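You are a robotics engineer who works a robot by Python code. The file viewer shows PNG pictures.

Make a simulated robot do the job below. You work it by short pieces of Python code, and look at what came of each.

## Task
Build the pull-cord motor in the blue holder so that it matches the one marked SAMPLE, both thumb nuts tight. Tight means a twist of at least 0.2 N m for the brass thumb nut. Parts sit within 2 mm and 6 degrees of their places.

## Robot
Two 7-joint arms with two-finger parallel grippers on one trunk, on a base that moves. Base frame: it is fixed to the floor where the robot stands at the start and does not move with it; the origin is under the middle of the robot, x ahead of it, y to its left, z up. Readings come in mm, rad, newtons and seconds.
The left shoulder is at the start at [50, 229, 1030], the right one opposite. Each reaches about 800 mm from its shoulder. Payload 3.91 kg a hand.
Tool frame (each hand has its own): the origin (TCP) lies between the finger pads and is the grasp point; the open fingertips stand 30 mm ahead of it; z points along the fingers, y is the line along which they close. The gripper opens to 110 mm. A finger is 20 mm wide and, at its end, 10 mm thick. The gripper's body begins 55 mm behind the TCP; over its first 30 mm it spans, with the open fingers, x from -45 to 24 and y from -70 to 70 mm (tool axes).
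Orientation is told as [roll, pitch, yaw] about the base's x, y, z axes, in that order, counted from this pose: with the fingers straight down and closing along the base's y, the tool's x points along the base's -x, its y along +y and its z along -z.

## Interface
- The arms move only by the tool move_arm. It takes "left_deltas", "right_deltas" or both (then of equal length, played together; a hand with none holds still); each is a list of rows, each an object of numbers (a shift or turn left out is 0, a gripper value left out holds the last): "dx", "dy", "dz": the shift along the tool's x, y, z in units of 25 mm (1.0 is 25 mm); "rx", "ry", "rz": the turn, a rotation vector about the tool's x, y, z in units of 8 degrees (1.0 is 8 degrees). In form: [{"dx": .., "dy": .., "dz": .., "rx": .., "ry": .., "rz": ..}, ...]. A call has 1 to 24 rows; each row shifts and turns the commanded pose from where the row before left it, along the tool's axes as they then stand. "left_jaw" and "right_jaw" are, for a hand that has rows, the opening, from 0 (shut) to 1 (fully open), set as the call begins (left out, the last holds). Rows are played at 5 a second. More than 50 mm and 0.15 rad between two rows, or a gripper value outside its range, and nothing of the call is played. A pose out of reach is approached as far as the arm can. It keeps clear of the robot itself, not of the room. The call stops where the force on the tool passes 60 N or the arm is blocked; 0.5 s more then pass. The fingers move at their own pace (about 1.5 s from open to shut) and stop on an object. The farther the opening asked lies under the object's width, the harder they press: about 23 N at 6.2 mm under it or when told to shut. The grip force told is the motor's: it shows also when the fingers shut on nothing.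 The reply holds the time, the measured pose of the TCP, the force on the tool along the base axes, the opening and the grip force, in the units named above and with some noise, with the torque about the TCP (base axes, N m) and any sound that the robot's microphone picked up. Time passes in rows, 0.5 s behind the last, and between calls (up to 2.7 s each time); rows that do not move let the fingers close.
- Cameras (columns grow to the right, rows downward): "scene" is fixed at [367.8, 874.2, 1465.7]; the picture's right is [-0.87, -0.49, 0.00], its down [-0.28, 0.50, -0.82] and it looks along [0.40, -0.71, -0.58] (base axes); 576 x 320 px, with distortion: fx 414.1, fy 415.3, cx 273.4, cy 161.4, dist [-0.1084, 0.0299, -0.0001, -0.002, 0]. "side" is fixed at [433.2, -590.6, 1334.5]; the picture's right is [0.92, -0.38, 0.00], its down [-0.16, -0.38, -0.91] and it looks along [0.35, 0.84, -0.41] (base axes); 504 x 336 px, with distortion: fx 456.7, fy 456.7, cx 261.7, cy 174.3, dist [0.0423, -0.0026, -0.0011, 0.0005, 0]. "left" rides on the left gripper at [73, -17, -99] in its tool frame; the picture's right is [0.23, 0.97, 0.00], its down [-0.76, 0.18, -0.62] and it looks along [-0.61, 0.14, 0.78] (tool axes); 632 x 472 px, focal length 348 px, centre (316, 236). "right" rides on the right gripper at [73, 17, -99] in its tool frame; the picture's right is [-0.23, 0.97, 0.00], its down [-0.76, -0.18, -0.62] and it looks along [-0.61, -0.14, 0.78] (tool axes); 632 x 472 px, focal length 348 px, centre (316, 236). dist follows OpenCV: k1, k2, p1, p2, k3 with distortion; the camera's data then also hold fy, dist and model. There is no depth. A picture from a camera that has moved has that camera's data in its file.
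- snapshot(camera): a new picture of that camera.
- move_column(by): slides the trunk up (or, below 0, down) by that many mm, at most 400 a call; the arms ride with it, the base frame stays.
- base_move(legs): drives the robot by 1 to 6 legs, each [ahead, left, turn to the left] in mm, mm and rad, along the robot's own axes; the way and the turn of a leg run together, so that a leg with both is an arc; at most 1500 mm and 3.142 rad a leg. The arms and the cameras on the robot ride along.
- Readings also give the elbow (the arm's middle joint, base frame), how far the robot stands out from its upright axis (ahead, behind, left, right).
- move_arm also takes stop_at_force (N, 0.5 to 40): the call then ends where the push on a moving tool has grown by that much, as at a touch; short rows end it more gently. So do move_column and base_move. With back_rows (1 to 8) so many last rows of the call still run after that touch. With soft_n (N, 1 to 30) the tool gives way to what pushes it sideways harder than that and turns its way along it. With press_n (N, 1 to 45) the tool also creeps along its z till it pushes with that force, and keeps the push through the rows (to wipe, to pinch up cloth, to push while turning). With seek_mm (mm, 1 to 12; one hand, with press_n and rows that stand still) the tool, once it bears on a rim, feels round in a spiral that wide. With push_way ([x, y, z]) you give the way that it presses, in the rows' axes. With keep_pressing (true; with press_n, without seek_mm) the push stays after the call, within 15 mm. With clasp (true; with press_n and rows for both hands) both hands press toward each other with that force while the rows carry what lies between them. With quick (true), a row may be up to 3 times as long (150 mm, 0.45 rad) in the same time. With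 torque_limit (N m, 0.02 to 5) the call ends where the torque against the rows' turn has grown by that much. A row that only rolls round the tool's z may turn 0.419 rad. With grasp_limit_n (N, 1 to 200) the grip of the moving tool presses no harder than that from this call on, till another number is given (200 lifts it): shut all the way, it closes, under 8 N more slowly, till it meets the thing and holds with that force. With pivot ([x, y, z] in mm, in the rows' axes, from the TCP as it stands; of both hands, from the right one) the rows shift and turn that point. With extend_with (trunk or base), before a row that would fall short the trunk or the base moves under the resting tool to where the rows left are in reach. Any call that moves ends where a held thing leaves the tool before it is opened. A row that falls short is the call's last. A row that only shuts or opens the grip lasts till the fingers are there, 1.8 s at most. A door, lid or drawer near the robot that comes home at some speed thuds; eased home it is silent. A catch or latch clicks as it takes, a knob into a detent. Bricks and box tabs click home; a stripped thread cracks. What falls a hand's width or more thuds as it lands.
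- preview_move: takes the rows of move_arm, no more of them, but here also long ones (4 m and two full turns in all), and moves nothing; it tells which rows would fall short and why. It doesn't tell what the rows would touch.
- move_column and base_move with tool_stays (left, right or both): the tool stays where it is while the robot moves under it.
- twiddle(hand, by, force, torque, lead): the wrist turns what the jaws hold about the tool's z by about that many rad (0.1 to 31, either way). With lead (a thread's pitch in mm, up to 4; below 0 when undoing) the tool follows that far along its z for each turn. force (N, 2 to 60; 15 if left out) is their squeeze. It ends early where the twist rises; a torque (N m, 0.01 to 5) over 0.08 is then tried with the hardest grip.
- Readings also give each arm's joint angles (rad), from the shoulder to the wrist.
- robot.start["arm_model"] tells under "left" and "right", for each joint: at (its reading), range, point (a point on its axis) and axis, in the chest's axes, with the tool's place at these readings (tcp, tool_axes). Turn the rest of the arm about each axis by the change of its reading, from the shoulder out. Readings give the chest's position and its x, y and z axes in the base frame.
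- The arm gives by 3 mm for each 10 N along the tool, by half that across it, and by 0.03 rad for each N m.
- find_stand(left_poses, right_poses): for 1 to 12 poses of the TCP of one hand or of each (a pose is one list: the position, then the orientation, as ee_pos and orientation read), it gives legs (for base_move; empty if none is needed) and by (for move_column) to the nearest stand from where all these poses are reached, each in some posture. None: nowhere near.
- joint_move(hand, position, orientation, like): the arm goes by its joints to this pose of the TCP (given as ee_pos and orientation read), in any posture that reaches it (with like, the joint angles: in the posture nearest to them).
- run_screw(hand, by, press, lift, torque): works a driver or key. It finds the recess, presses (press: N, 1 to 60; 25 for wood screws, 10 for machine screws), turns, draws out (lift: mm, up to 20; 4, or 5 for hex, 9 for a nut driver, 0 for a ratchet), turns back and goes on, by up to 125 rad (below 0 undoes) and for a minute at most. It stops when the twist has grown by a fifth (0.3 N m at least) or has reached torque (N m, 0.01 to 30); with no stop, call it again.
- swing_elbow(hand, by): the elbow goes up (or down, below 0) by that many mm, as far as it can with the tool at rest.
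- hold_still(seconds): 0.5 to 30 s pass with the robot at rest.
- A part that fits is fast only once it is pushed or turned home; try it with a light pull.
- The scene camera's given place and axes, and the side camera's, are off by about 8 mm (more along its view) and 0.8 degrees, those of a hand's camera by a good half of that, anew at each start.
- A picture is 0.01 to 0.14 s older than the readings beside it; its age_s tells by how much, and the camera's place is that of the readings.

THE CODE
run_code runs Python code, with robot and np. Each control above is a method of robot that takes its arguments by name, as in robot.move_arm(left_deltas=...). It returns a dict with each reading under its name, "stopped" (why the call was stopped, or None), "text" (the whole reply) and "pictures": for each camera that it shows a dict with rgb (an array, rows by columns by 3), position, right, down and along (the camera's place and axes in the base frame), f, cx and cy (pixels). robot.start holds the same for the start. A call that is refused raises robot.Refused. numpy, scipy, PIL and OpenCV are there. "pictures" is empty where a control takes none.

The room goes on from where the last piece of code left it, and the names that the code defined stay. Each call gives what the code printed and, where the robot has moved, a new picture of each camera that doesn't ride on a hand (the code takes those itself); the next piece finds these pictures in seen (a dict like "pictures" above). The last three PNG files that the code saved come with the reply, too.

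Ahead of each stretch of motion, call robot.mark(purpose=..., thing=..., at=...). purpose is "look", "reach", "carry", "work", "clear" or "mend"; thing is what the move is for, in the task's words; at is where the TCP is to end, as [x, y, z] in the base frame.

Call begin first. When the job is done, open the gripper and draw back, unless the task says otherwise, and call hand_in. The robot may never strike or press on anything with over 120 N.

Request:
begin()

```text
The code runs in /workdir/runs/start0.
time: 0.0
left_ee_pos: [298.8, 336.4, 1064.8]
left_orientation: [0.0, 0.0, 0.004]
left_ft_force: [0.2, 1.1, -0.1]
left_moment: [-0.03, 0.02, -0.01]
left_finger_gap: 110.1
left_gripper_force: 0.0
left_joint angles: [0.126, 2.11, 0.38, 2.046, 2.29, -1.724, 0.606]
left_elbow: [45.9, 488.7, 1198.6]
right_ee_pos: [414.9, 34.8, 1146.5]
right_orientation: [0.002, -0.001, -0.002]
right_ft_force: [-0.4, -0.2, -0.7]
right_moment: [0.0, 0.0, 0.01]
right_finger_gap: 110.2
right_gripper_force: 0.2
right_joint angles: [2.138, 0.005, -1.342, 1.072, -1.138, 2.011, -1.908]
right_elbow: [311.1, -211.4, 1202.4]
trunk travel left (down, up): [-250.0, 253.0]
robot x, y, heading: [-1.1, -0.1, -0.001]
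stands out: [460.0, 295.0, 566.0, 295.0]
chest position: [-0.8, 0.5, 1030.1]
chest axes: [[1.0, 0.0, 0.0], [0.0, 1.0, 0.0], [0.0, 0.0, 1.0]]
at 0 s; pictures: scene, side
```

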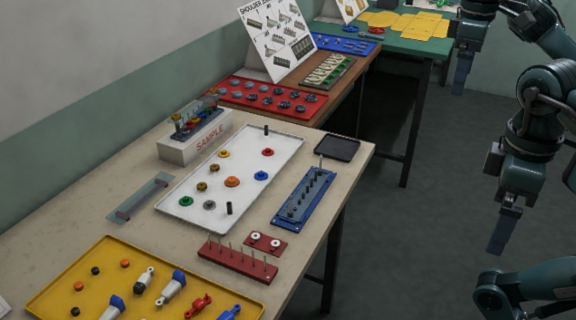

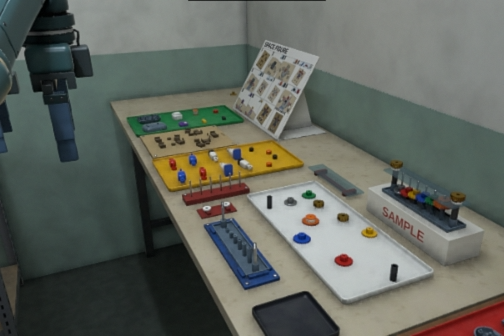

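```python
import numpy as np, cv2, json
from PIL import Image
print(robot.start.keys())
def save(rgb, name, s=1, crop=None):
    im = rgb
    if crop: im = im[crop[1]:crop[3], crop[0]:crop[2]]
    if s!=1: im = cv2.resize(im, None, fx=s, fy=s, interpolation=cv2.INTER_CUBIC)
    Image.fromarray(im).save(name)
P={}
for c in ['scene','side','left','right']:
    r = robot.snapshot(camera=c)
    P[c]=r['pictures'][c]
    print(c, {k:(v if k!='rgb' else v.shape) for k,v in P[c].items()})
save(P['scene']['rgb'],'a.png',4,(90,70,390,310))
save(P['side']['rgb'],'b.png',4,(170,140,504,336))
save(np.vstack([P['left']['rgb'],P['right']['rgb']]),'c.png')
print(json.dumps(robot.start['arm_model']))
```

```text
dict_keys(['stopped', 'text', 'time', 'left_ee_pos', 'left_orientation', 'left_ft_force', 'left_moment', 'left_finger_gap', 'left_gripper_force', 'left_joint angles', 'left_elbow', 'right_ee_pos', 'right_orientation', 'right_ft_force', 'right_moment', 'right_finger_gap', 'right_gripper_force', 'right_joint angles', 'right_elbow', 'trunk travel left (down, up)', 'robot x, y, heading', 'stands out', 'chest position', 'chest axes', 'pictures', 'arm_model'])
scene {'position': array([ 367.8,  874.2, 1465.7]), 'right': array([-0.8722, -0.4892,  0.    ]), 'down': array([-0.2824,  0.5034, -0.8166]), 'along': array([ 0.3995, -0.7122, -0.5772]), 'f': 414.1, 'cx': 273.4, 'cy': 161.4, 'fy': 415.3, 'dist': array([-1.084e-01,  2.990e-02, -1.000e-04, -2.000e-03,  0.000e+00]), 'model': 'radial', 'age_s': 0.124, 'rgb': (320, 576, 3)}
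side {'position': array([ 433.2, -590.6, 1334.5]), 'right': array([ 0.9245, -0.3812,  0.    ]), 'down': array([-0.1568, -0.3801, -0.9116]), 'along': array([ 0.3475,  0.8427, -0.4112]), 'f': 456.7, 'cx': 261.7, 'cy': 174.3, 'fy': 456.7, 'dist': array([ 0.0423, -0.0026, -0.0011,  0.0005,  0.    ]), 'model': 'radial', 'age_s': 0.114, 'rgb': (336, 504, 3)}
left {'position': array([ 224. ,  318.9, 1164.7]), 'right': array([-2.282e-01,  9.736e-01, -8.000e-04]), 'down': array([0.7607, 0.1789, 0.624 ]), 'along': array([ 0.6076,  0.1419, -0.7814]), 'f': 348.1, 'cx': 316.0, 'cy': 236.0, 'age_s': 0.13, 'rgb': (472, 632, 3)}
right {'position': array([ 343. ,   53. , 1244.6]), 'right': array([0.2289, 0.9735, 0.0026]), 'down': array([ 0.7598, -0.1803,  0.6246]), 'along': array([ 0.6085, -0.1411, -0.7809]), 'f': 348.1, 'cx': 316.0, 'cy': 236.0, 'age_s': 0.112, 'rgb': (472, 632, 3)}
{"left": {"at": [0.12601, 2.1101, 0.38083, 2.04483, 2.28952, -1.72369, 0.60615], "range": [[-1.15192, 2.96706], [-0.40143, 2.56563], [-2.56563, 2.56563], [0.03491, 2.51327], [-2.86234, 2.86234], [-2.00713, 2.00713], [-3.00197, 3.00197]], "point": [[50.0, 164.6, 0.0], [50.0, 229.0, 0.0], [44.0, 308.8, 47.4], [47.6, 491.2, 166.6], [132.6, 450.8, 194.3], [298.5, 336.3, 225.5], [298.5, 336.3, 170.5]], "axis": [[0.0, -1.0, 0.0], [0.9921, 0.0, 0.1258], [0.0646, -0.858, -0.5095], [0.4689, 0.4768, -0.7435], [-0.8132, 0.5615, -0.1528], [-0.5681, -0.823, -0.0005], [-0.0008, 0.0, 1.0]], "slides": [false, false, false, false, false, false, false], "tcp": [298.6, 336.3, 35.5], "tool_axes": [[-1.0, -0.0019, -0.0008], [-0.0019, 1.0, 0.0], [0.0008, 0.0, -1.0]]}, "right": {"at": [2.13855, 0.00436, -1.34286, 1.07198, -1.13865, 2.00992, -1.90799], "range": [[-1.15192, 2.96706], [-0.40143, 2.56563], [-2.56563, 2.56563], [0.03491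, 2.51327], [-2.86234, 2.86234], [-2.00713, 2.00713], [-3.00197, 3.00197]], "point": [[50.0, -164.6, 0.0], [50.0, -229.0, 0.0], [128.4, -229.4, 50.0], [309.0, -210.9, 170.6], [353.7, -138.4, 219.1], [414.8, 35.7, 306.1], [414.9, 35.8, 251.1]], "axis": [[0.0, -1.0, 0.0], [0.5378, 0.0, -0.8431], [0.8431, -0.0044, 0.5377], [-0.5247, -0.226, 0.8207], [0.2997, 0.8533, 0.4266], [-0.9433, 0.3319, -0.0013], [0.0017, 0.001, -1.0]], "slides": [false, false, false, false, false, false, false], "tcp": [415.2, 35.9, 116.1], "tool_axes": [[-1.0, 0.0011, -0.0017], [0.0011, 1.0, 0.001], [0.0017, 0.001, -1.0]]}}
at 0 s; pictures: a.png, b.png, c.png
```

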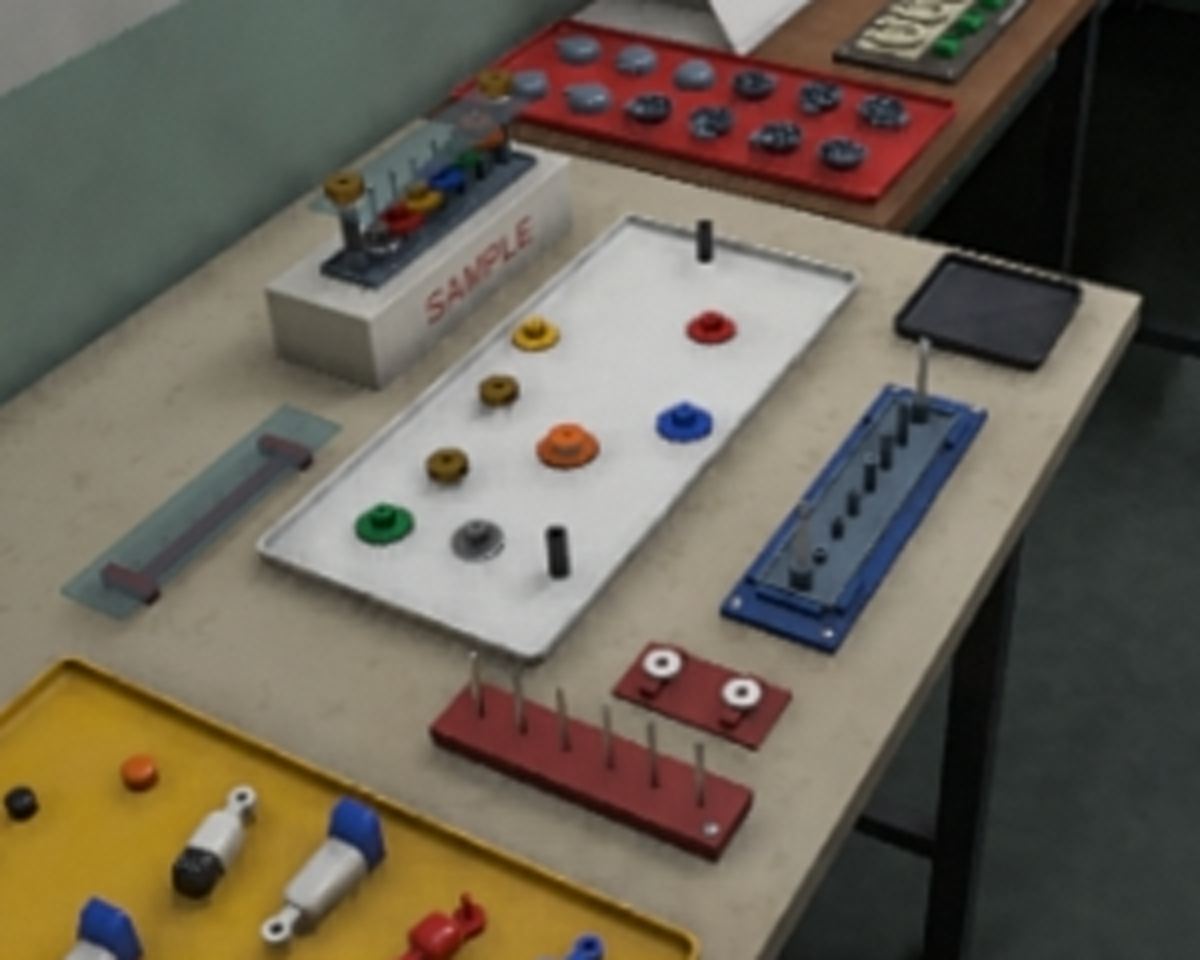

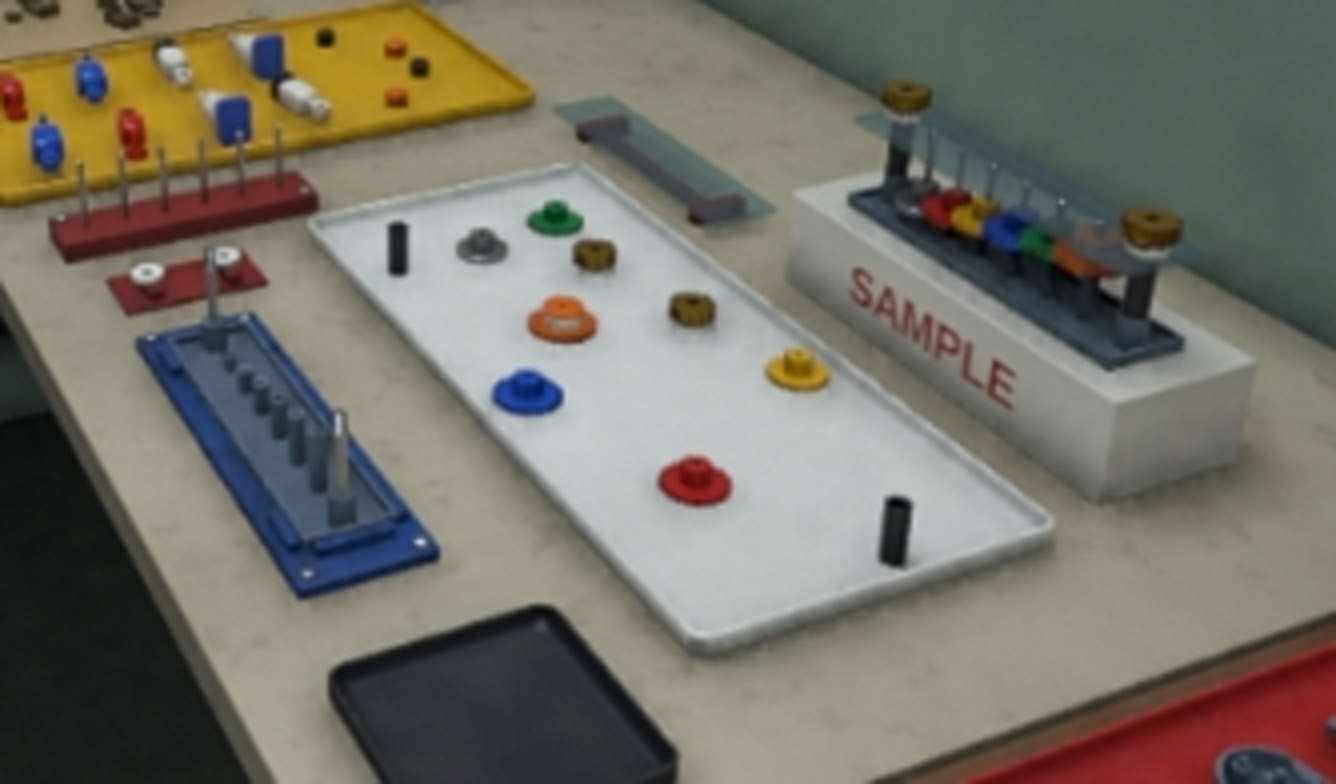

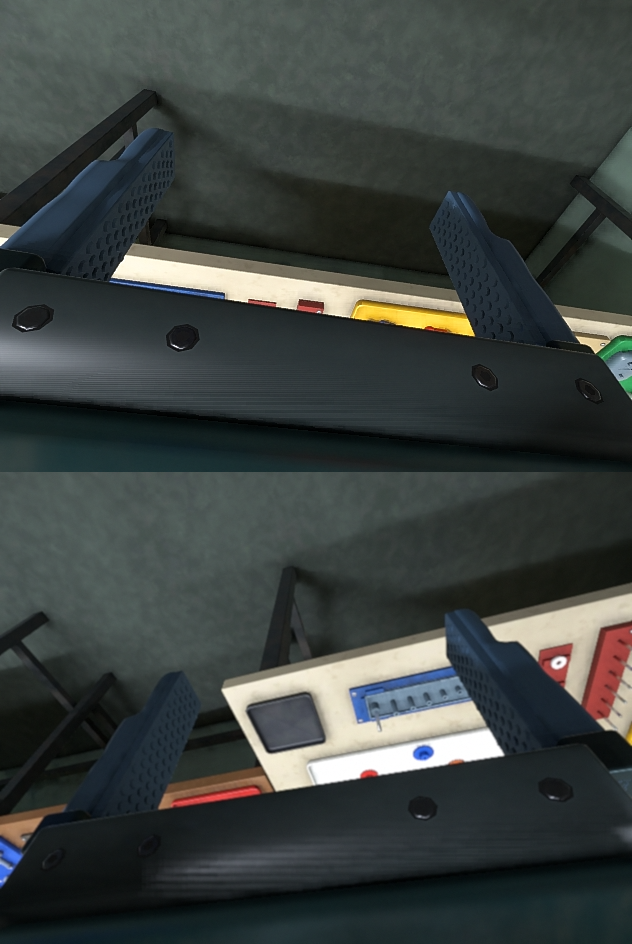

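```python
def K(p): return np.array([[p['f'],0,p['cx']],[0,p.get('fy',p['f']),p['cy']],[0,0,1.]])
def Rm(p): return np.array([p['right'],p['down'],p['along']],float)
def ray(p,uv):
    d=np.array(p.get('dist',np.zeros(5)),float)
    n=cv2.undistortPoints(np.array([[uv]],float),K(p),d)[0,0]
    v=Rm(p).T@np.array([n[0],n[1],1.]); return np.array(p['position'],float), v/np.linalg.norm(v)
def proj(p,X):
    X=np.atleast_2d(np.array(X,float)); c=(X-np.array(p['position']))@Rm(p).T
    d=np.array(p.get('dist',np.zeros(5)),float)
    return cv2.projectPoints(c,np.zeros(3),np.zeros(3),K(p),d)[0][:,0].squeeze()
def tri(obs):
    A=np.zeros((3,3));b=np.zeros(3);rs=[]
    for p,uv in obs:
        o,v=ray(p,uv);M=np.eye(3)-np.outer(v,v);A+=M;b+=M@o;rs.append((o,M))
    X=np.linalg.solve(A,b); return X,[round(float(np.linalg.norm(M@(X-o))),2) for o,M in rs]
def onz(p,uv,z):
    o,v=ray(p,uv); return o+v*(z-o[2])/v[2]
np.set_printoptions(precision=2,suppress=True,linewidth=160)
# averaged pictures
def avg(c,n=12):
    acc=None
    for i in range(n):
        p=robot.snapshot(camera=c)['pictures'][c]
        acc=p['rgb'].astype(float) if acc is None else acc+p['rgb']
    p=dict(p);p['rgb']=np.clip(acc/n+.5,0,255).astype(np.uint8);return p
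SC=avg('scene');SD=avg('side')
sc=lambda x,y:(90+(x+.5)/4-.5,70+(y+.5)/4-.5)
sd=lambda x,y:(170+(x+.5)/4-.5,140+(y+.5)/4-.5)
pairs={'red':((712,322),(695,468)),'blue':((684,412),(527,380)),'yellow':((535,325),(798,358)),'orange':((567,433),(562,305)),'green':((384,512),(555,208)),'grey':((477,528),(483,235)),
'nutA':((447,462),(594,250)),'nutB':((498,386),(692,305)),'spL':((557,530),(398,226)),'spR':((705,223),(897,500)),
'studL':((805,508),(212,250)),'studR':((924,340),(340,412)),'washer1':((662,662),(224,257)),'washer2':((741,692),(147,273)),
'pin1':((474,655),(279,130)),'pin6':((699,745),(81,164)),'snutL':((344,183),(906,92)),'snutR':((494,80),(1151,220)),
'holdscrew1':((737,603),(245,320)),'holdscrew2':((827,633),(152,342)),'plate1':((63,592),(610,97)),'plate2':((122,617),(555,108)),'plate3':((342,427),(712,226)),'plate4':((288,405),(775,210))}
for k,(a,b) in pairs.items(): print(k,*tri([(SC,sc(*a)),(SD,sd(*b))]))
save(SC['rgb'],'a.png',10,(150,80,240,170))
save(SD['rgb'],'b.png',10,(365,150,490,265))
```

```text
red [859.62  36.26 821.55] [4.12, 4.12]
blue [821.23 138.32 822.47] [3.23, 3.23]
yellow [964.29 101.93 822.89] [3.62, 3.62]
orange [872.9  197.05 825.45] [3.38, 3.38]
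green [928.95 312.33 822.04] [3.9, 3.9]
grey [871.23 296.47 822.01] [4.0, 4.0]
nutA [925.09 254.52 821.62] [3.53, 3.53]
nutB [943.63 173.94 822.48] [3.08, 3.08]
spL [813.93 293.12 841.51] [3.27, 3.27]
spR [912.4  -46.6  843.98] [3.38, 3.38]
studL [682.02 242.36 876.05] [4.76, 4.76]
studR [687.38  65.35 879.58] [2.75, 2.75]
washer1 [718.62 335.39 819.44] [3.58, 3.58]
washer2 [670.48 333.94 819.43] [3.65, 3.65]
pin1 [782.74 412.29 860.01] [3.12, 3.12]
pin6 [652.37 408.68 860.84] [3.97, 3.97]
snutL [1065.03  162.96  937.67] [2.49, 2.49]
snutR [1070.51  -12.03  938.43] [3.09, 3.09]
holdscrew1 [708.99 269.47 813.41] [3.71, 3.71]
holdscrew2 [653.32 266.35 813.46] [3.84, 3.84]
plate1 [1049.79  458.72  819.55] [4.85, 4.85]
plate2 [1004.12  456.23  819.58] [4.86, 4.86]
plate3 [1008.73  257.08  819.92] [3.8, 3.8]
plate4 [1054.36  257.65  821.71] [4.04, 4.04]
at 0 s; pictures: a.png, b.png
```

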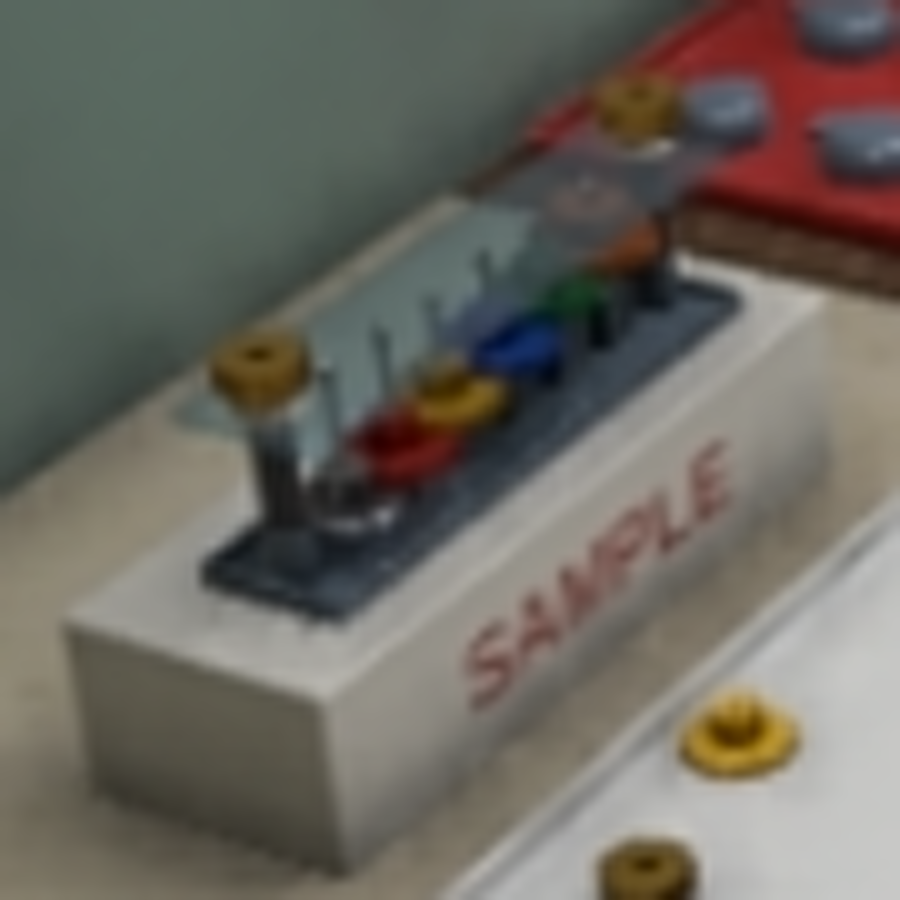

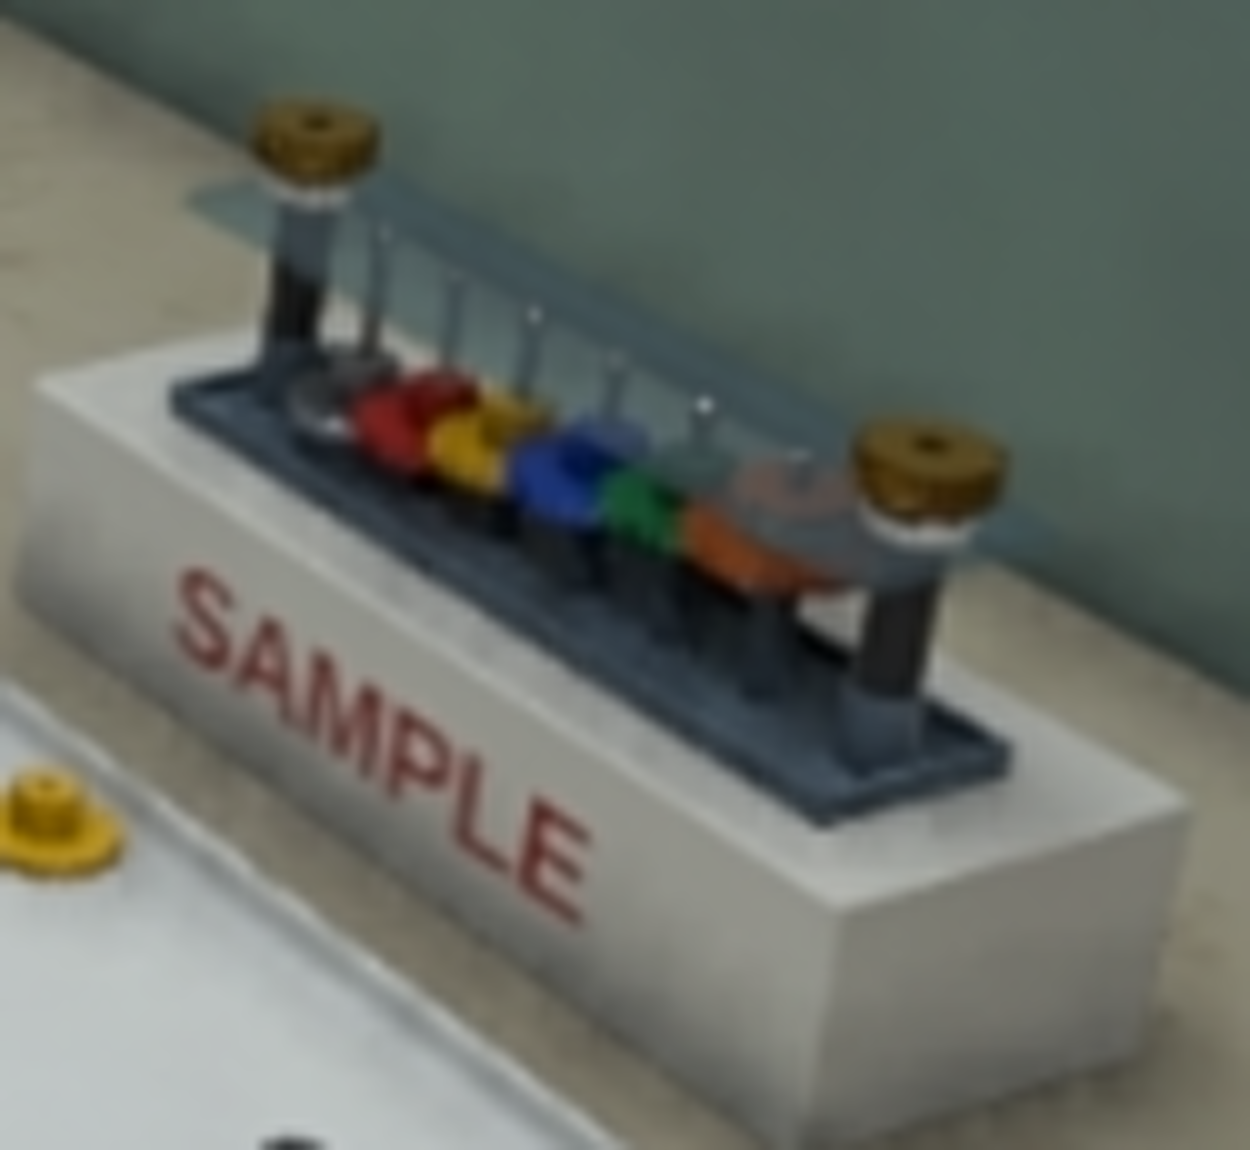

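```python
g=lambda im,gm=0.55:(255*(im/255.)**gm).astype(np.uint8)
save(g(SC['rgb']),'a.png',2.5)
save(g(SD['rgb']),'b.png',2.5)
save(g(P['left']['rgb'])[::-1,::-1].copy(),'c.png',2)
print('corner',onz(SC,sc(1140,296),805),onz(SC,sc(765,945),805))
for yaw in (1.571,-1.571):
    poses=[[1029,357,845,0,0,yaw],[965,102,845,0,0,yaw],[912,-47,860,0,0,yaw],[687,65,900,0,0,yaw],[682,242,900,0,0,yaw],[652,409,880,0,0,0]]
    print(robot.find_stand(left_poses=poses))
rs=[robot.snapshot(camera='left') for i in range(10)]
print(rs[0].keys()); print(rs[0]['text'])
print(np.array([r['pictures']['left']['position'] for r in rs]))
print(np.array([r['pictures']['left']['along'] for r in rs])*1000)
```

```text
corner [ 607.61 -167.44  805.  ] [584.52 458.88 805.  ]
{'stopped': None, 'text': 'legs: [[300.0, 150.0, 0.0], [0.0, 0.0, -1.047]]\nby: -100.0', 'legs': [[300.0, 150.0, 0.0], [0.0, 0.0, -1.047]], 'by': -100.0, 'pictures': {}}
{'stopped': None, 'text': 'legs: [[300.0, 150.0, 0.0], [0.0, 0.0, -1.047]]\nby: -100.0', 'legs': [[300.0, 150.0, 0.0], [0.0, 0.0, -1.047]], 'by': -100.0, 'pictures': {}}
dict_keys(['stopped', 'text', 'taken', 'pictures'])
taken
[[ 224.   318.9 1164.7]
 [ 224.   318.9 1164.7]
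 [ 224.   318.9 1164.7]
 [ 224.   318.9 1164.7]
 [ 224.   318.9 1164.7]
 [ 224.   318.9 1164.7]
 [ 224.   318.9 1164.7]
 [ 224.   318.9 1164.7]
 [ 224.   318.9 1164.7]
 [ 224.   318.9 1164.7]]
[[ 607.6  141.9 -781.4]
 [ 607.6  141.9 -781.4]
 [ 607.6  141.9 -781.4]
 [ 607.6  141.9 -781.4]
 [ 607.6  141.9 -781.4]
 [ 607.6  141.9 -781.4]
 [ 607.6  141.9 -781.4]
 [ 607.6  141.9 -781.4]
 [ 607.6  141.9 -781.4]
 [ 607.6  141.9 -781.4]]
at 0 s; pictures: scene, side, a.png, b.png, c.png
```

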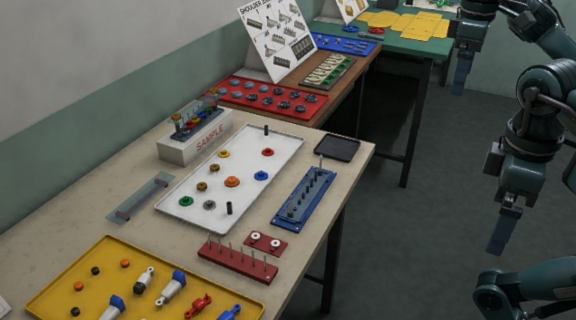

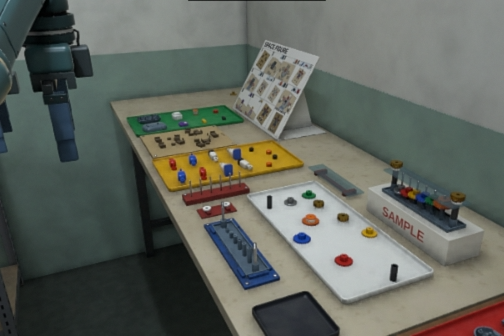

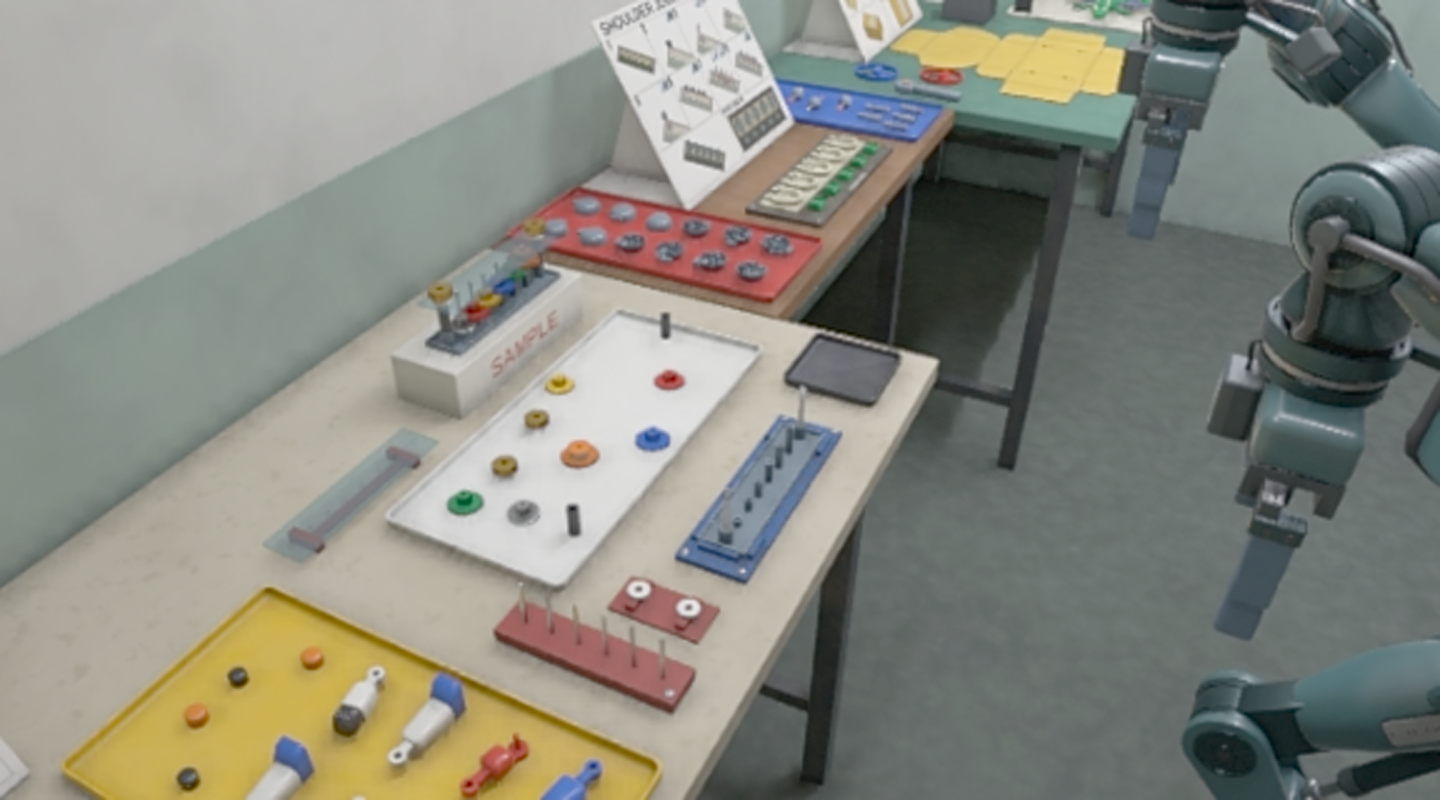

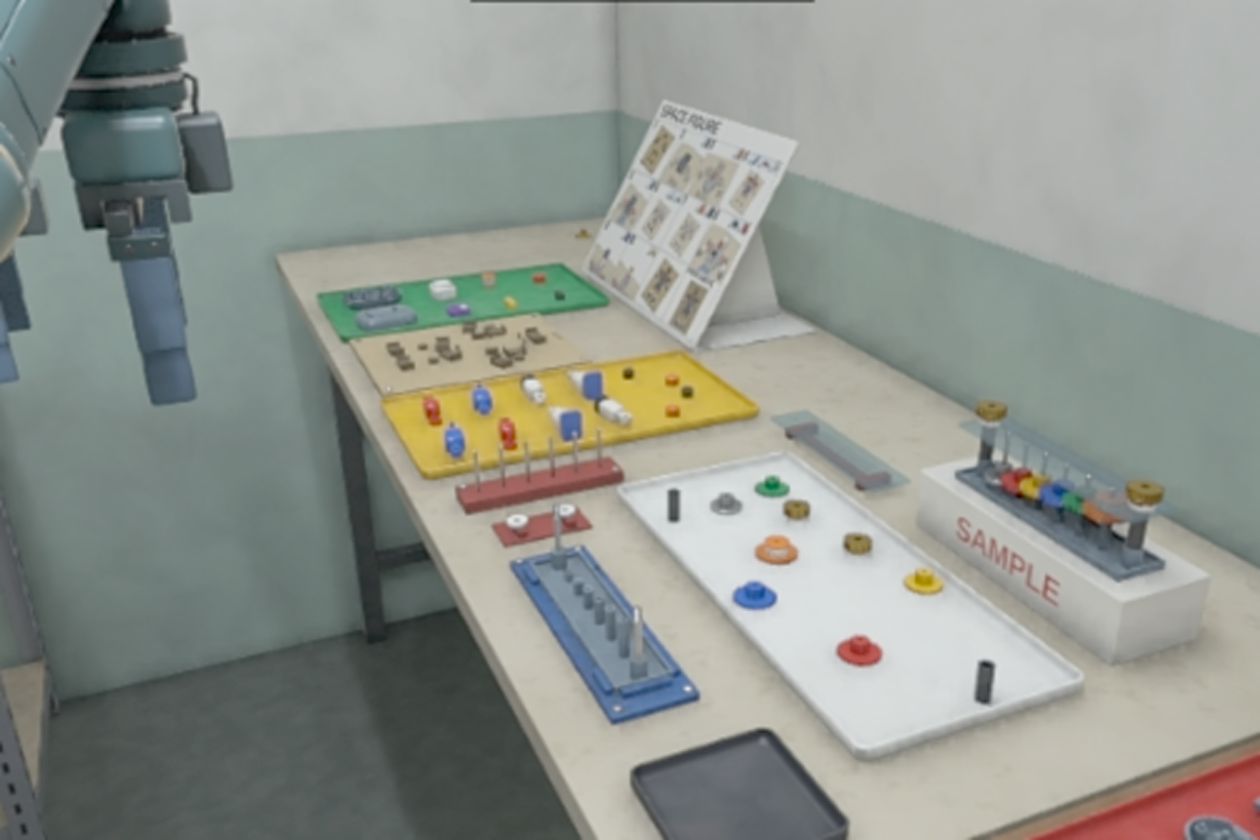

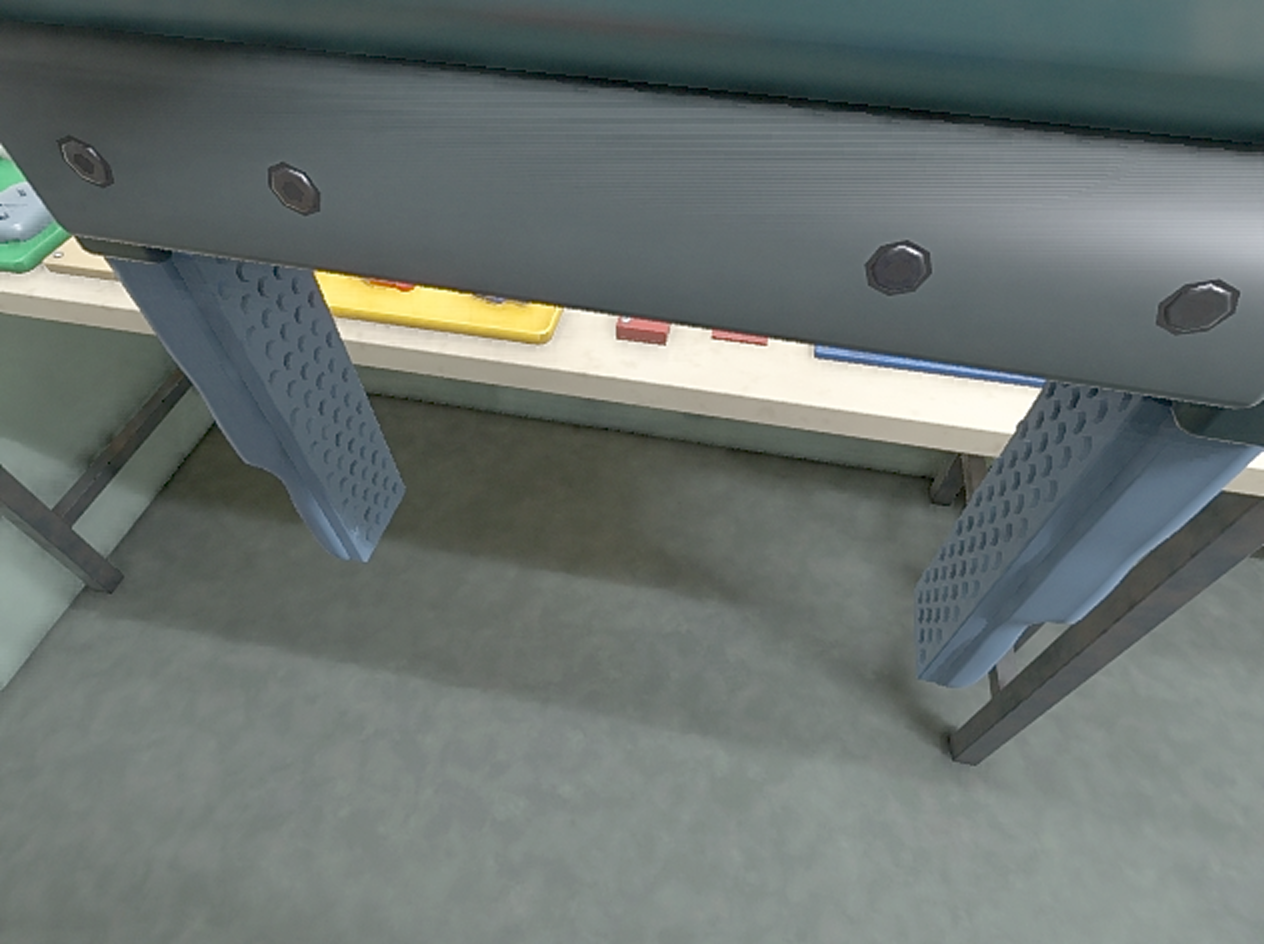

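```python
from scipy.spatial.transform import Rotation as Rot
from scipy.optimize import least_squares
AM=robot.start['arm_model']
R0=np.diag([-1.,1,-1])
def Rtool(rpy): return Rot.from_euler('xyz',rpy).as_matrix()@R0
def fk(q,h='left'):
    m=AM[h];R=np.eye(3);t=np.zeros(3);pts=[]
    for i in range(7):
        p=np.array(m['point'][i]);a=np.array(m['axis'][i]);a=a/np.linalg.norm(a)
        pts.append(R@p+t)
        Ri=Rot.from_rotvec(a*(q[i]-m['at'][i])).as_matrix()
        t=t+R@(p-Ri@p);R=R@Ri
    return R@np.array(m['tcp'])+t, R@np.array(m['tool_axes']).T, np.array(pts)
def ik(X,yaw,stand,q0,h='left'):
    bx,by,hd,cz=stand;Rb=Rot.from_euler('z',hd).as_matrix()
    Xc=Rb.T@(np.array(X)-[bx,by,cz]);Rc=Rb.T@Rtool([0,0,yaw])
    rg=np.array(AM[h]['range']);mid=rg.mean(1);hw=(rg[:,1]-rg[:,0])/2
    def f(q):
        p,R,pts=fk(q,h)
        return np.r_[p-Xc,300*Rot.from_matrix(R@Rc.T).as_rotvec(),1.0*((q-mid)/hw)**3,0.3*(q-np.array(q0))]
    s=least_squares(f,np.clip(q0,rg[:,0]+.01,rg[:,1]-.01),bounds=(rg[:,0],rg[:,1]),max_nfev=60)
    p,R,pts=fk(s.x,h)
    return s.x,np.linalg.norm(s.fun[:6]),Rb@pts[3]+[bx,by,cz],np.linalg.norm(pts[5]-pts[1])
q0=AM['left']['at']
T={'pin6':([652,409,900],0),'pin1':([783,412,900],0),'b1':([683,212,920],0),'b6':([686,100,920],0),'sL+':([682,242,930],1.6),'sR+':([687,65,930],1.6),'sL-':([682,242,930],-1.54),'sR-':([687,65,930],-1.54),
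'yel+':([965,102,845],1.6),'yel-':([965,102,845],-1.54),'spR':([912,-47,860],-1.54),'plate+':([1029,357,845],1.6),'plate-':([1029,357,845],-1.54)}
for stand in [(280,150,-0.6,1030),(280,200,-0.6,1130),(280,200,-0.8,1130)]:
    print(stand)
    for k,(X,yaw) in T.items():
        q,e,el,d=ik(X,yaw,stand,q0);print(' ',k,q,round(e,1),el.round(),round(d))
```

```text
(280, 150, -0.6, 1030)
  pin6 [ 1.17  2.35 -1.1   2.49  1.88 -1.45  0.79] 0.0 [ 428.  607. 1119.] 232
  pin1 [ 0.66  2.1  -0.79  2.04  1.92 -1.34  0.68] 0.0 [ 542.  581. 1153.] 353
  b1 [-0.24  2.06  0.41  2.38  2.   -1.33  1.51] 0.0 [ 647.  504. 1173.] 265
  b6 [-0.72  2.37  0.87  2.15  2.05 -1.25  1.69] 0.0 [ 701.  387. 1197.] 326
  sL+ [ 0.08  2.22  0.05  2.4   2.13 -1.2   2.91] 0.0 [ 593.  512. 1219.] 258
  sR+ [-0.56  2.57  0.63  2.03  2.33 -1.08  3.  ] 29.1 [ 668.  355. 1248.] 357
  sL- [ 0.02  1.97  0.22  2.4   2.01 -1.43 -0.1 ] 0.0 [ 625.  535. 1155.] 258
  sR- [-0.81  2.45  0.98  2.04  2.06 -1.29  0.17] 0.0 [ 711.  355. 1194.] 353
  yel+ [-1.15  2.57  0.67  1.05  2.24 -1.22  2.39] 6.6 [ 746.  300. 1124.] 548
  yel- [-1.15  2.57  0.67  1.05  2.24 -1.22 -0.75] 6.6 [ 746.  300. 1124.] 548
  spR [-1.15  2.57  0.96  1.32  2.   -1.19 -0.36] 77.1 [ 745.  297. 1129.] 506
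  plate+ [-1.13  2.23  0.49  0.77  2.29 -1.31  1.81] 0.0 [ 739.  404. 1099.] 580
  plate- [ 1.36  1.03 -1.08  0.77  1.27 -1.7  -1.25] 0.0 [ 738.  425. 1002.] 580
(280, 200, -0.6, 1130)
  pin6 [ 0.82  2.07 -1.23  2.51  1.52 -1.11  1.11] 13.4 [ 534.  645. 1225.] 227
  pin1 [-0.64  1.22  0.7   2.1   1.34 -1.74  0.89] 0.0 [ 581.  630. 1045.] 339
  b1 [-0.77  2.25  0.56  2.33  1.72 -1.02  1.75] 0.0 [ 709.  469. 1264.] 277
  b6 [-1.05  2.55  0.88  2.05  1.82 -1.06  1.84] 0.0 [ 737.  361. 1251.] 352
  sL+ [-0.43  2.57  0.09  2.37  2.07 -0.63  3.  ] 9.7 [ 649.  428. 1359.] 266
  sR+ [-0.96  2.57  0.76  1.88  2.13 -0.98  3.  ] 65.2 [ 727.  362. 1272.] 392
  sL- [-0.63  2.13  0.45  2.39  1.71 -1.08  0.14] 0.0 [ 692.  508. 1259.] 260
  sR- [-1.15  2.57  1.04  1.96  1.81 -1.17  0.3 ] 6.4 [ 744.  347. 1230.] 374
  yel+ [-1.15  2.57  0.53  1.29  2.23 -0.88  2.52] 71.0 [ 747.  352. 1222.] 512
  yel- [-1.15  2.57  0.53  1.29  2.23 -0.88 -0.62] 71.0 [ 747.  352. 1222.] 512
  spR [-1.15  2.57  0.79  1.46  2.01 -0.89 -0.29] 143.4 [ 746.  349. 1226.] 481
  plate+ [ 1.13  0.88 -0.93  0.71  1.17 -1.54  1.94] 0.0 [ 740.  440. 1051.] 586
  plate- [ 1.15  0.89 -0.99  0.71  1.22 -1.53 -1.19] 0.0 [ 741.  441. 1055.] 586
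(280, 200, -0.8, 1130)
  pin6 [ 1.    2.42 -1.57  2.51  1.56 -1.01  0.89] 25.3 [ 509.  610. 1248.] 227
  pin1 [-0.88  0.87  1.1   2.18  1.26 -1.88  0.76] 0.0 [ 561.  596. 1004.] 319
  b1 [-0.34  1.93  0.13  2.49  1.6  -1.17  1.8 ] 0.0 [ 726.  486. 1227.] 233
  b6 [-0.85  2.33  0.64  2.23  1.77 -1.02  1.93] 0.0 [ 758.  348. 1264.] 305
  sL+ [-0.2   2.57 -0.3   2.51  2.03 -0.52  3.  ] 7.9 [ 652.  395. 1378.] 227
  sR+ [-0.66  2.57  0.35  2.06  2.29 -0.78  3.  ] 50.8 [ 719.  311. 1327.] 349
  sL- [ 0.11  1.85 -0.27  2.51  1.62 -1.26  0.14] 6.6 [ 701.  525. 1211.] 227
  sR- [-0.92  2.4   0.76  2.12  1.83 -1.06  0.38] 0.0 [ 760.  320. 1262.] 332
  yel+ [-1.15  2.57  0.21  1.16  2.58 -0.86  2.33] 9.8 [ 770.  261. 1219.] 532
  yel- [-1.15  2.57  0.21  1.16  2.58 -0.86 -0.81] 9.8 [ 770.  261. 1219.] 532
  spR [-1.15  2.57  0.61  1.31  2.17 -0.92 -0.35] 67.4 [ 767.  255. 1223.] 508
  plate+ [ 0.74  1.24 -0.67  0.96  1.31 -1.51  2.02] 0.0 [ 748.  461. 1057.] 559
  plate- [ 0.78  1.25 -0.74  0.96  1.35 -1.5  -1.12] 0.0 [ 749.  462. 1062.] 559
at 0 s; pictures: none, as the robot has not moved
```

```python
def ik_el(X,yaw,stand,phi,seeds,h='left'):
    bx,by,hd,cz=stand;Rb=Rot.from_euler('z',hd).as_matrix()
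    Xc=Rb.T@(np.array(X)-[bx,by,cz]);Rc=Rb.T@Rtool([0,0,yaw])
    S=np.array([50,229,0.]);W=Xc+[0,0,190];u=(W-S)/np.linalg.norm(W-S)
    l=np.cross([0,0,1],u);l/=np.linalg.norm(l);up=np.cross(u,l)
    n=np.cos(phi)*up-np.sin(phi)*l; e=np.cos(phi)*l+np.sin(phi)*up
    rg=np.array(AM[h]['range']);best=None
    for q0 in seeds:
        def f(q):
            p,R,pts=fk(q,h); d=pts[3]-S; d=d-u*(d@u); d/=np.linalg.norm(d)
            return np.r_[p-Xc,300*Rot.from_matrix(R@Rc.T).as_rotvec(),100*(d-e)]
        s=least_squares(f,q0,method='lm',max_nfev=150)
        q=(s.x+np.pi)%(2*np.pi)-np.pi
        if np.linalg.norm(s.fun)<1:
            m=np.minimum(q-rg[:,0],rg[:,1]-q)
            if best is None or m.min()>best[1]: best=(q,m.min())
    return best
seeds=[np.array([1.0,1.0,-1.0,1.8,1.5,-1.5,0]),np.array([0.1,2.1,0.4,2.0,2.0,-1.5,0])]
T2={'pin6':([652,409,890],0),'b1':([683,212,920],0),'w2':([670,334,848],-1.54),'sL-':([682,242,930],-1.54),'sR-':([687,65,930],-1.54),'yel-':([965,102,845],-1.54),'spR':([912,-47,860],-1.54),'plate-':([1029,357,845],-1.54)}
import time;t=time.time()
for stand in [(288,95,-0.52,1030),(260,127,-0.7,1030)]:
    print(stand)
    for k,(X,yaw) in T2.items():
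        out=[]
        for phi in (-0.3,0.1,0.5,1.0):
            b=ik_el(X,yaw,stand,phi,seeds); out.append('--' if b is None else '%s %.2f'%(np.round(b[0],1),b[1]))
        print(' ',k,' | '.join(out))
print(time.time()-t, onz(SC,(815/2.5,780/2.5),0))
```

```text
(288, 95, -0.52, 1030)
  pin6 [ 1.9  2.2 -1.5  2.4  1.7 -1.9  0.7] 0.09 | [ 1.3  2.3 -1.2  2.4  1.8 -1.5  0.6] 0.10 | [ 0.9  2.5 -1.1  2.4  1.9 -1.2  0.5] 0.09 | [ 0.4  2.7 -1.   2.4  2.3 -0.8  0.2] -0.14
  b1 [ 1.   1.3 -0.6  2.4  1.8 -1.9  1.6] 0.06 | [-0.3  1.8  0.6  2.4  1.9 -1.6  1.5] 0.11 | [-0.   2.1  0.1  2.4  2.1 -1.2  1.3] 0.11 | [ 0.   2.6 -0.1  2.4  2.4 -0.9  1. ] -0.04
  w2 [-1.   1.1  1.2  2.5  1.5 -1.9 -0.5] 0.03 | [ 1.3  2.  -1.4  2.5  1.6 -1.5 -0.5] 0.03 | [ 0.6  2.2 -0.9  2.5  1.8 -1.1 -0.6] 0.03 | [ 0.2  2.5 -0.7  2.5  2.  -0.6 -0.8] 0.03
  sL- [ 0.6  1.4 -0.1  2.4  1.8 -2.  -0.1] 0.05 | [ 0.2  1.8  0.   2.4  1.9 -1.6 -0.2] 0.10 | [ 0.2  2.2 -0.1  2.4  2.1 -1.3 -0.4] 0.10 | [ 0.1  2.6 -0.2  2.4  2.4 -0.9 -0.7] -0.06
  sR- [ 1.4  0.8 -1.1  2.1  1.7 -2.   0.3] 0.05 | [ 1.9  0.9 -1.6  2.1  1.9 -1.6  0.2] 0.38 | [ 2.4  0.7 -2.2  2.1  2.1 -1.3  0.1] 0.37 | [ 2.7  0.4 -2.6  2.1  2.4 -0.9 -0.2] -0.08
  yel- [ 1.4  0.7 -1.2  1.1  1.3 -1.7 -0.7] 0.28 | [ 1.6  0.7 -1.7  1.1  1.7 -1.5 -0.7] 0.48 | [ 1.9  0.7 -2.2  1.1  2.  -1.3 -0.7] 0.36 | [-1.1  2.7  0.4  1.1  2.5 -1.1 -0.9] -0.12
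  spR [ 1.5  0.4 -1.2  0.9  1.3 -1.7 -0.5] 0.27 | [ 1.7  0.4 -1.7  0.9  1.7 -1.6 -0.5] 0.45 | [ 1.8  0.3 -2.1  0.9  2.  -1.4 -0.5] 0.47 | [ 2.   0.2 -2.6  0.9  2.5 -1.2 -0.7] -0.02
  plate- [ 1.4  1.  -1.2  0.7  1.3 -1.7 -1.4] 0.33 | [ 1.6  1.  -1.7  0.7  1.7 -1.5 -1.4] 0.46 | [ 1.8  0.9 -2.3  0.7  2.1 -1.4 -1.4] 0.30 | [-1.2  2.3  0.3  0.7  2.5 -1.3 -1.5] -0.01
(260, 127, -0.7, 1030)
  pin6 [ 1.8  2.4 -1.4  2.4  1.7 -1.9  0.7] 0.09 | [ 1.4  2.5 -1.3  2.4  1.8 -1.5  0.6] 0.07 | [ 0.9  2.6 -1.2  2.4  1.9 -1.2  0.5] -0.05 | [ 0.5  2.8 -1.2  2.4  2.3 -0.8  0.2] -0.21
  b1 [ 0.2  1.4  0.3  2.4  1.8 -1.9  1.6] 0.06 | [ 0.4  1.8 -0.2  2.4  1.9 -1.6  1.5] 0.11 | [ 0.3  2.2 -0.2  2.4  2.1 -1.2  1.3] 0.11 | [ 0.1  2.6 -0.3  2.4  2.4 -0.9  1. ] -0.05
  w2 [ 2.   2.2 -1.8  2.5  1.5 -1.9 -0.5] 0.02 | [ 1.4  2.2 -1.4  2.5  1.6 -1.5 -0.5] 0.02 | [ 0.8  2.3 -1.1  2.5  1.8 -1.1 -0.6] 0.02 | [ 0.3  2.6 -0.9  2.5  2.  -0.6 -0.8] 0.01
  sL- [-0.7  1.4  1.2  2.4  1.8 -2.  -0.1] 0.05 | [ 0.8  1.9 -0.5  2.4  1.9 -1.6 -0.2] 0.10 | [ 0.5  2.2 -0.4  2.4  2.1 -1.3 -0.4] 0.10 | [ 0.2  2.7 -0.4  2.4  2.4 -0.9 -0.7] -0.09
  sR- [ 1.4  1.  -1.   2.1  1.7 -2.   0.3] 0.05 | [ 2.   1.  -1.8  2.1  1.9 -1.6  0.3] 0.38 | [-0.6  2.3  0.8  2.1  2.1 -1.3  0.1] 0.28 | [-0.3  2.7  0.3  2.1  2.4 -0.9 -0.2] -0.09
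  yel- [ 1.3  0.9 -1.1  1.1  1.3 -1.7 -0.7] 0.28 | [ 1.7  0.9 -1.7  1.1  1.7 -1.5 -0.7] 0.48 | [ 1.9  0.8 -2.3  1.1  2.  -1.3 -0.7] 0.28 | [-1.   2.5  0.3  1.1  2.5 -1.1 -0.9] 0.04
  spR [ 1.5  0.5 -1.2  0.9  1.3 -1.7 -0.5] 0.27 | [ 1.7  0.6 -1.7  0.9  1.7 -1.6 -0.5] 0.45 | [ 1.8  0.5 -2.1  0.9  2.  -1.4 -0.5] 0.42 | [ 2.   0.3 -2.7  0.9  2.5 -1.2 -0.7] -0.10
  plate- [ 1.4  1.2 -1.1  0.7  1.3 -1.7 -1.4] 0.33 | [-1.5  2.   1.4  0.7  1.7 -1.5 -1.4] -0.32 | [-1.2  2.   0.8  0.7  2.  -1.4 -1.4] -0.05 | [-1.1  2.2  0.2  0.7  2.5 -1.3 -1.5] 0.09
3.2076022624969482 [ 672.3  -110.27    0.  ]
at 0 s; pictures: none, as the robot has not moved
```

```python
def mkrows(p0,Ra,poses):
    rows=[];p=np.array(p0,float);R=Ra
    for (p1,R1) in poses:
        d=R.T@(np.array(p1)-p)/25; w=Rot.from_matrix(R.T@R1).as_rotvec()/np.radians(8)
        rows.append(dict(dx=float(d[0]),dy=float(d[1]),dz=float(d[2]),rx=float(w[0]),ry=float(w[1]),rz=float(w[2])))
        p=np.array(p1,float);R=R1
    return rows
S0=robot.start
def prev_stand(stand,path):
    bx,by,hd,cz=stand;Rb=Rot.from_euler('z',hd).as_matrix()
    poses=[(Rb.T@(np.array(X)-[bx,by,cz])+[0,0,1030],Rb.T@Rtool([0,0,y])) for X,y in path]
    return robot.preview_move(left_deltas=mkrows(S0['left_ee_pos'],Rtool(S0['left_orientation']),poses))
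path=[([652,409,890],0),([683,212,930],0),([783,412,890],0),([686,100,930],0),([871,296,845],-1.54),([683,212,900],-1.54),([965,102,845],-1.54),([685,170,900],-1.54),([912,-47,860],-1.54),([687,65,950],-1.54),([1029,357,845],-1.54),([685,154,920],-1.54),([670,334,848],-1.54)]
for stand in [(288,95,-0.52,1030),(288,95,-0.52,1130),(260,127,-0.7,1030),(260,127,-0.7,1130),(222,200,-1.05,1030),(285,30,-0.35,1030),(285,30,-0.35,1150)]:
    try:
        r=prev_stand(stand,path);print(stand,r['text'],'\n')
    except Exception as e: print(stand,e)
print(r.keys())
```

```text
(288, 95, -0.52, 1030) every row is in reach 

(288, 95, -0.52, 1130) every row is in reach 

(260, 127, -0.7, 1030) every row is in reach 

(260, 127, -0.7, 1130) every row is in reach 

(222, 200, -1.05, 1030) left hand would fall short: row 1, 2 (row 1: joint 2, 6 at its end (1 is at the shoulder); short by 54.0 mm and 0.175 rad; another posture of the arm reaches the last pose; with extend_with the robot looks for a place from which the rows are in reach) 

(285, 30, -0.35, 1030) left hand would fall short: row 11 (row 11: the arm is stretched; short by 25.0 mm and 0.0 rad; another posture of the arm reaches the last pose; with extend_with the robot looks for a place from which the rows are in reach) 

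(285, 30, -0.35, 1150) left hand would fall short: row 11 (row 11: the arm is stretched; short by 35.0 mm and 0.0 rad; another posture of the arm reaches the last pose; with extend_with the robot looks for a place from which the rows are in reach) 

dict_keys(['stopped', 'text', 'left hand would fall short', 'pictures'])
at 0 s; pictures: scene, side
```

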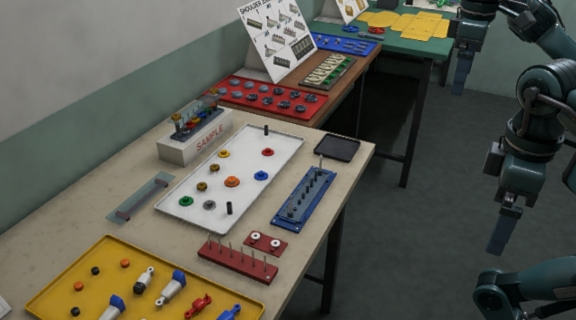

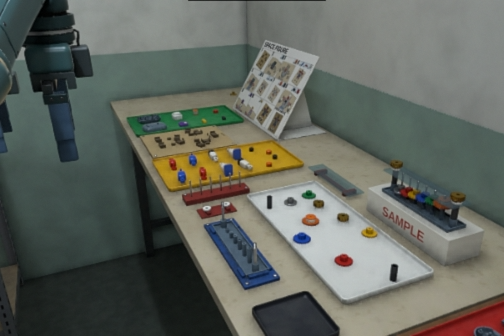

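```python
LOG=[];V={}
def show(r,h='left'):
    print('t',r['time'],'stop',r['stopped'],'pos',r[h+'_ee_pos'],'ori',r[h+'_orientation'],'F',r[h+'_ft_force'],'M',r[h+'_moment'],'gap',r[h+'_finger_gap'],'gf',r[h+'_gripper_force'])
def snap(name,r,n=4,c='left'):
    p=avg(c,n);p['ee']=np.array(r[c+'_ee_pos'],float);p['rpy']=np.array(r[c+'_orientation'],float);p['gap']=r[c+'_finger_gap'];V[name]=p;return p
def up(p,name,s=2,crop=None,gm=1.0):
    im=p['rgb'][::-1,::-1].copy()
    if gm!=1: im=g(im,gm)
    save(im,name,s,crop)
snap('start',S0)
robot.mark(purpose='reach',thing='axles in the red rack',at=[705,191,1065])
r=robot.base_move(legs=[[103,106.5,-0.35]])
print(r['text'])
p=snap('d1',r);up(p,'a.png')
```

```text
time: 1.9
left_ee_pos: [515.5, 299.7, 1065.7]
left_orientation: [0.001, 0.0, -0.349]
left_ft_force: [1.3, 0.0, 0.0]
left_moment: [0.0, -0.01, -0.02]
left_finger_gap: 110.1
left_gripper_force: 0.0
left_joint angles: [0.126, 2.11, 0.38, 2.046, 2.29, -1.724, 0.606]
left_elbow: [334.5, 534.5, 1195.5]
right_ee_pos: [521.7, -21.6, 1147.4]
right_orientation: [0.002, -0.002, -0.353]
right_ft_force: [0.2, -0.3, 0.6]
right_moment: [0.0, -0.03, -0.04]
right_finger_gap: 110.2
right_gripper_force: 0.0
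right_joint angles: [2.138, 0.005, -1.342, 1.072, -1.138, 2.011, -1.908]
right_elbow: [339.2, -216.8, 1199.6]
trunk travel left (down, up): [-250.0, 253.0]
robot x, y, heading: [119.8, 83.8, -0.351]
stands out: [460.0, 295.0, 566.0, 295.0]
chest position: [119.6, 86.3, 1030.6]
chest axes: [[0.9387, -0.3446, -0.0002], [0.3446, 0.9387, 0.0], [0.0002, -0.0001, 1.0]]
at 2 s; pictures: scene, side, a.png
```

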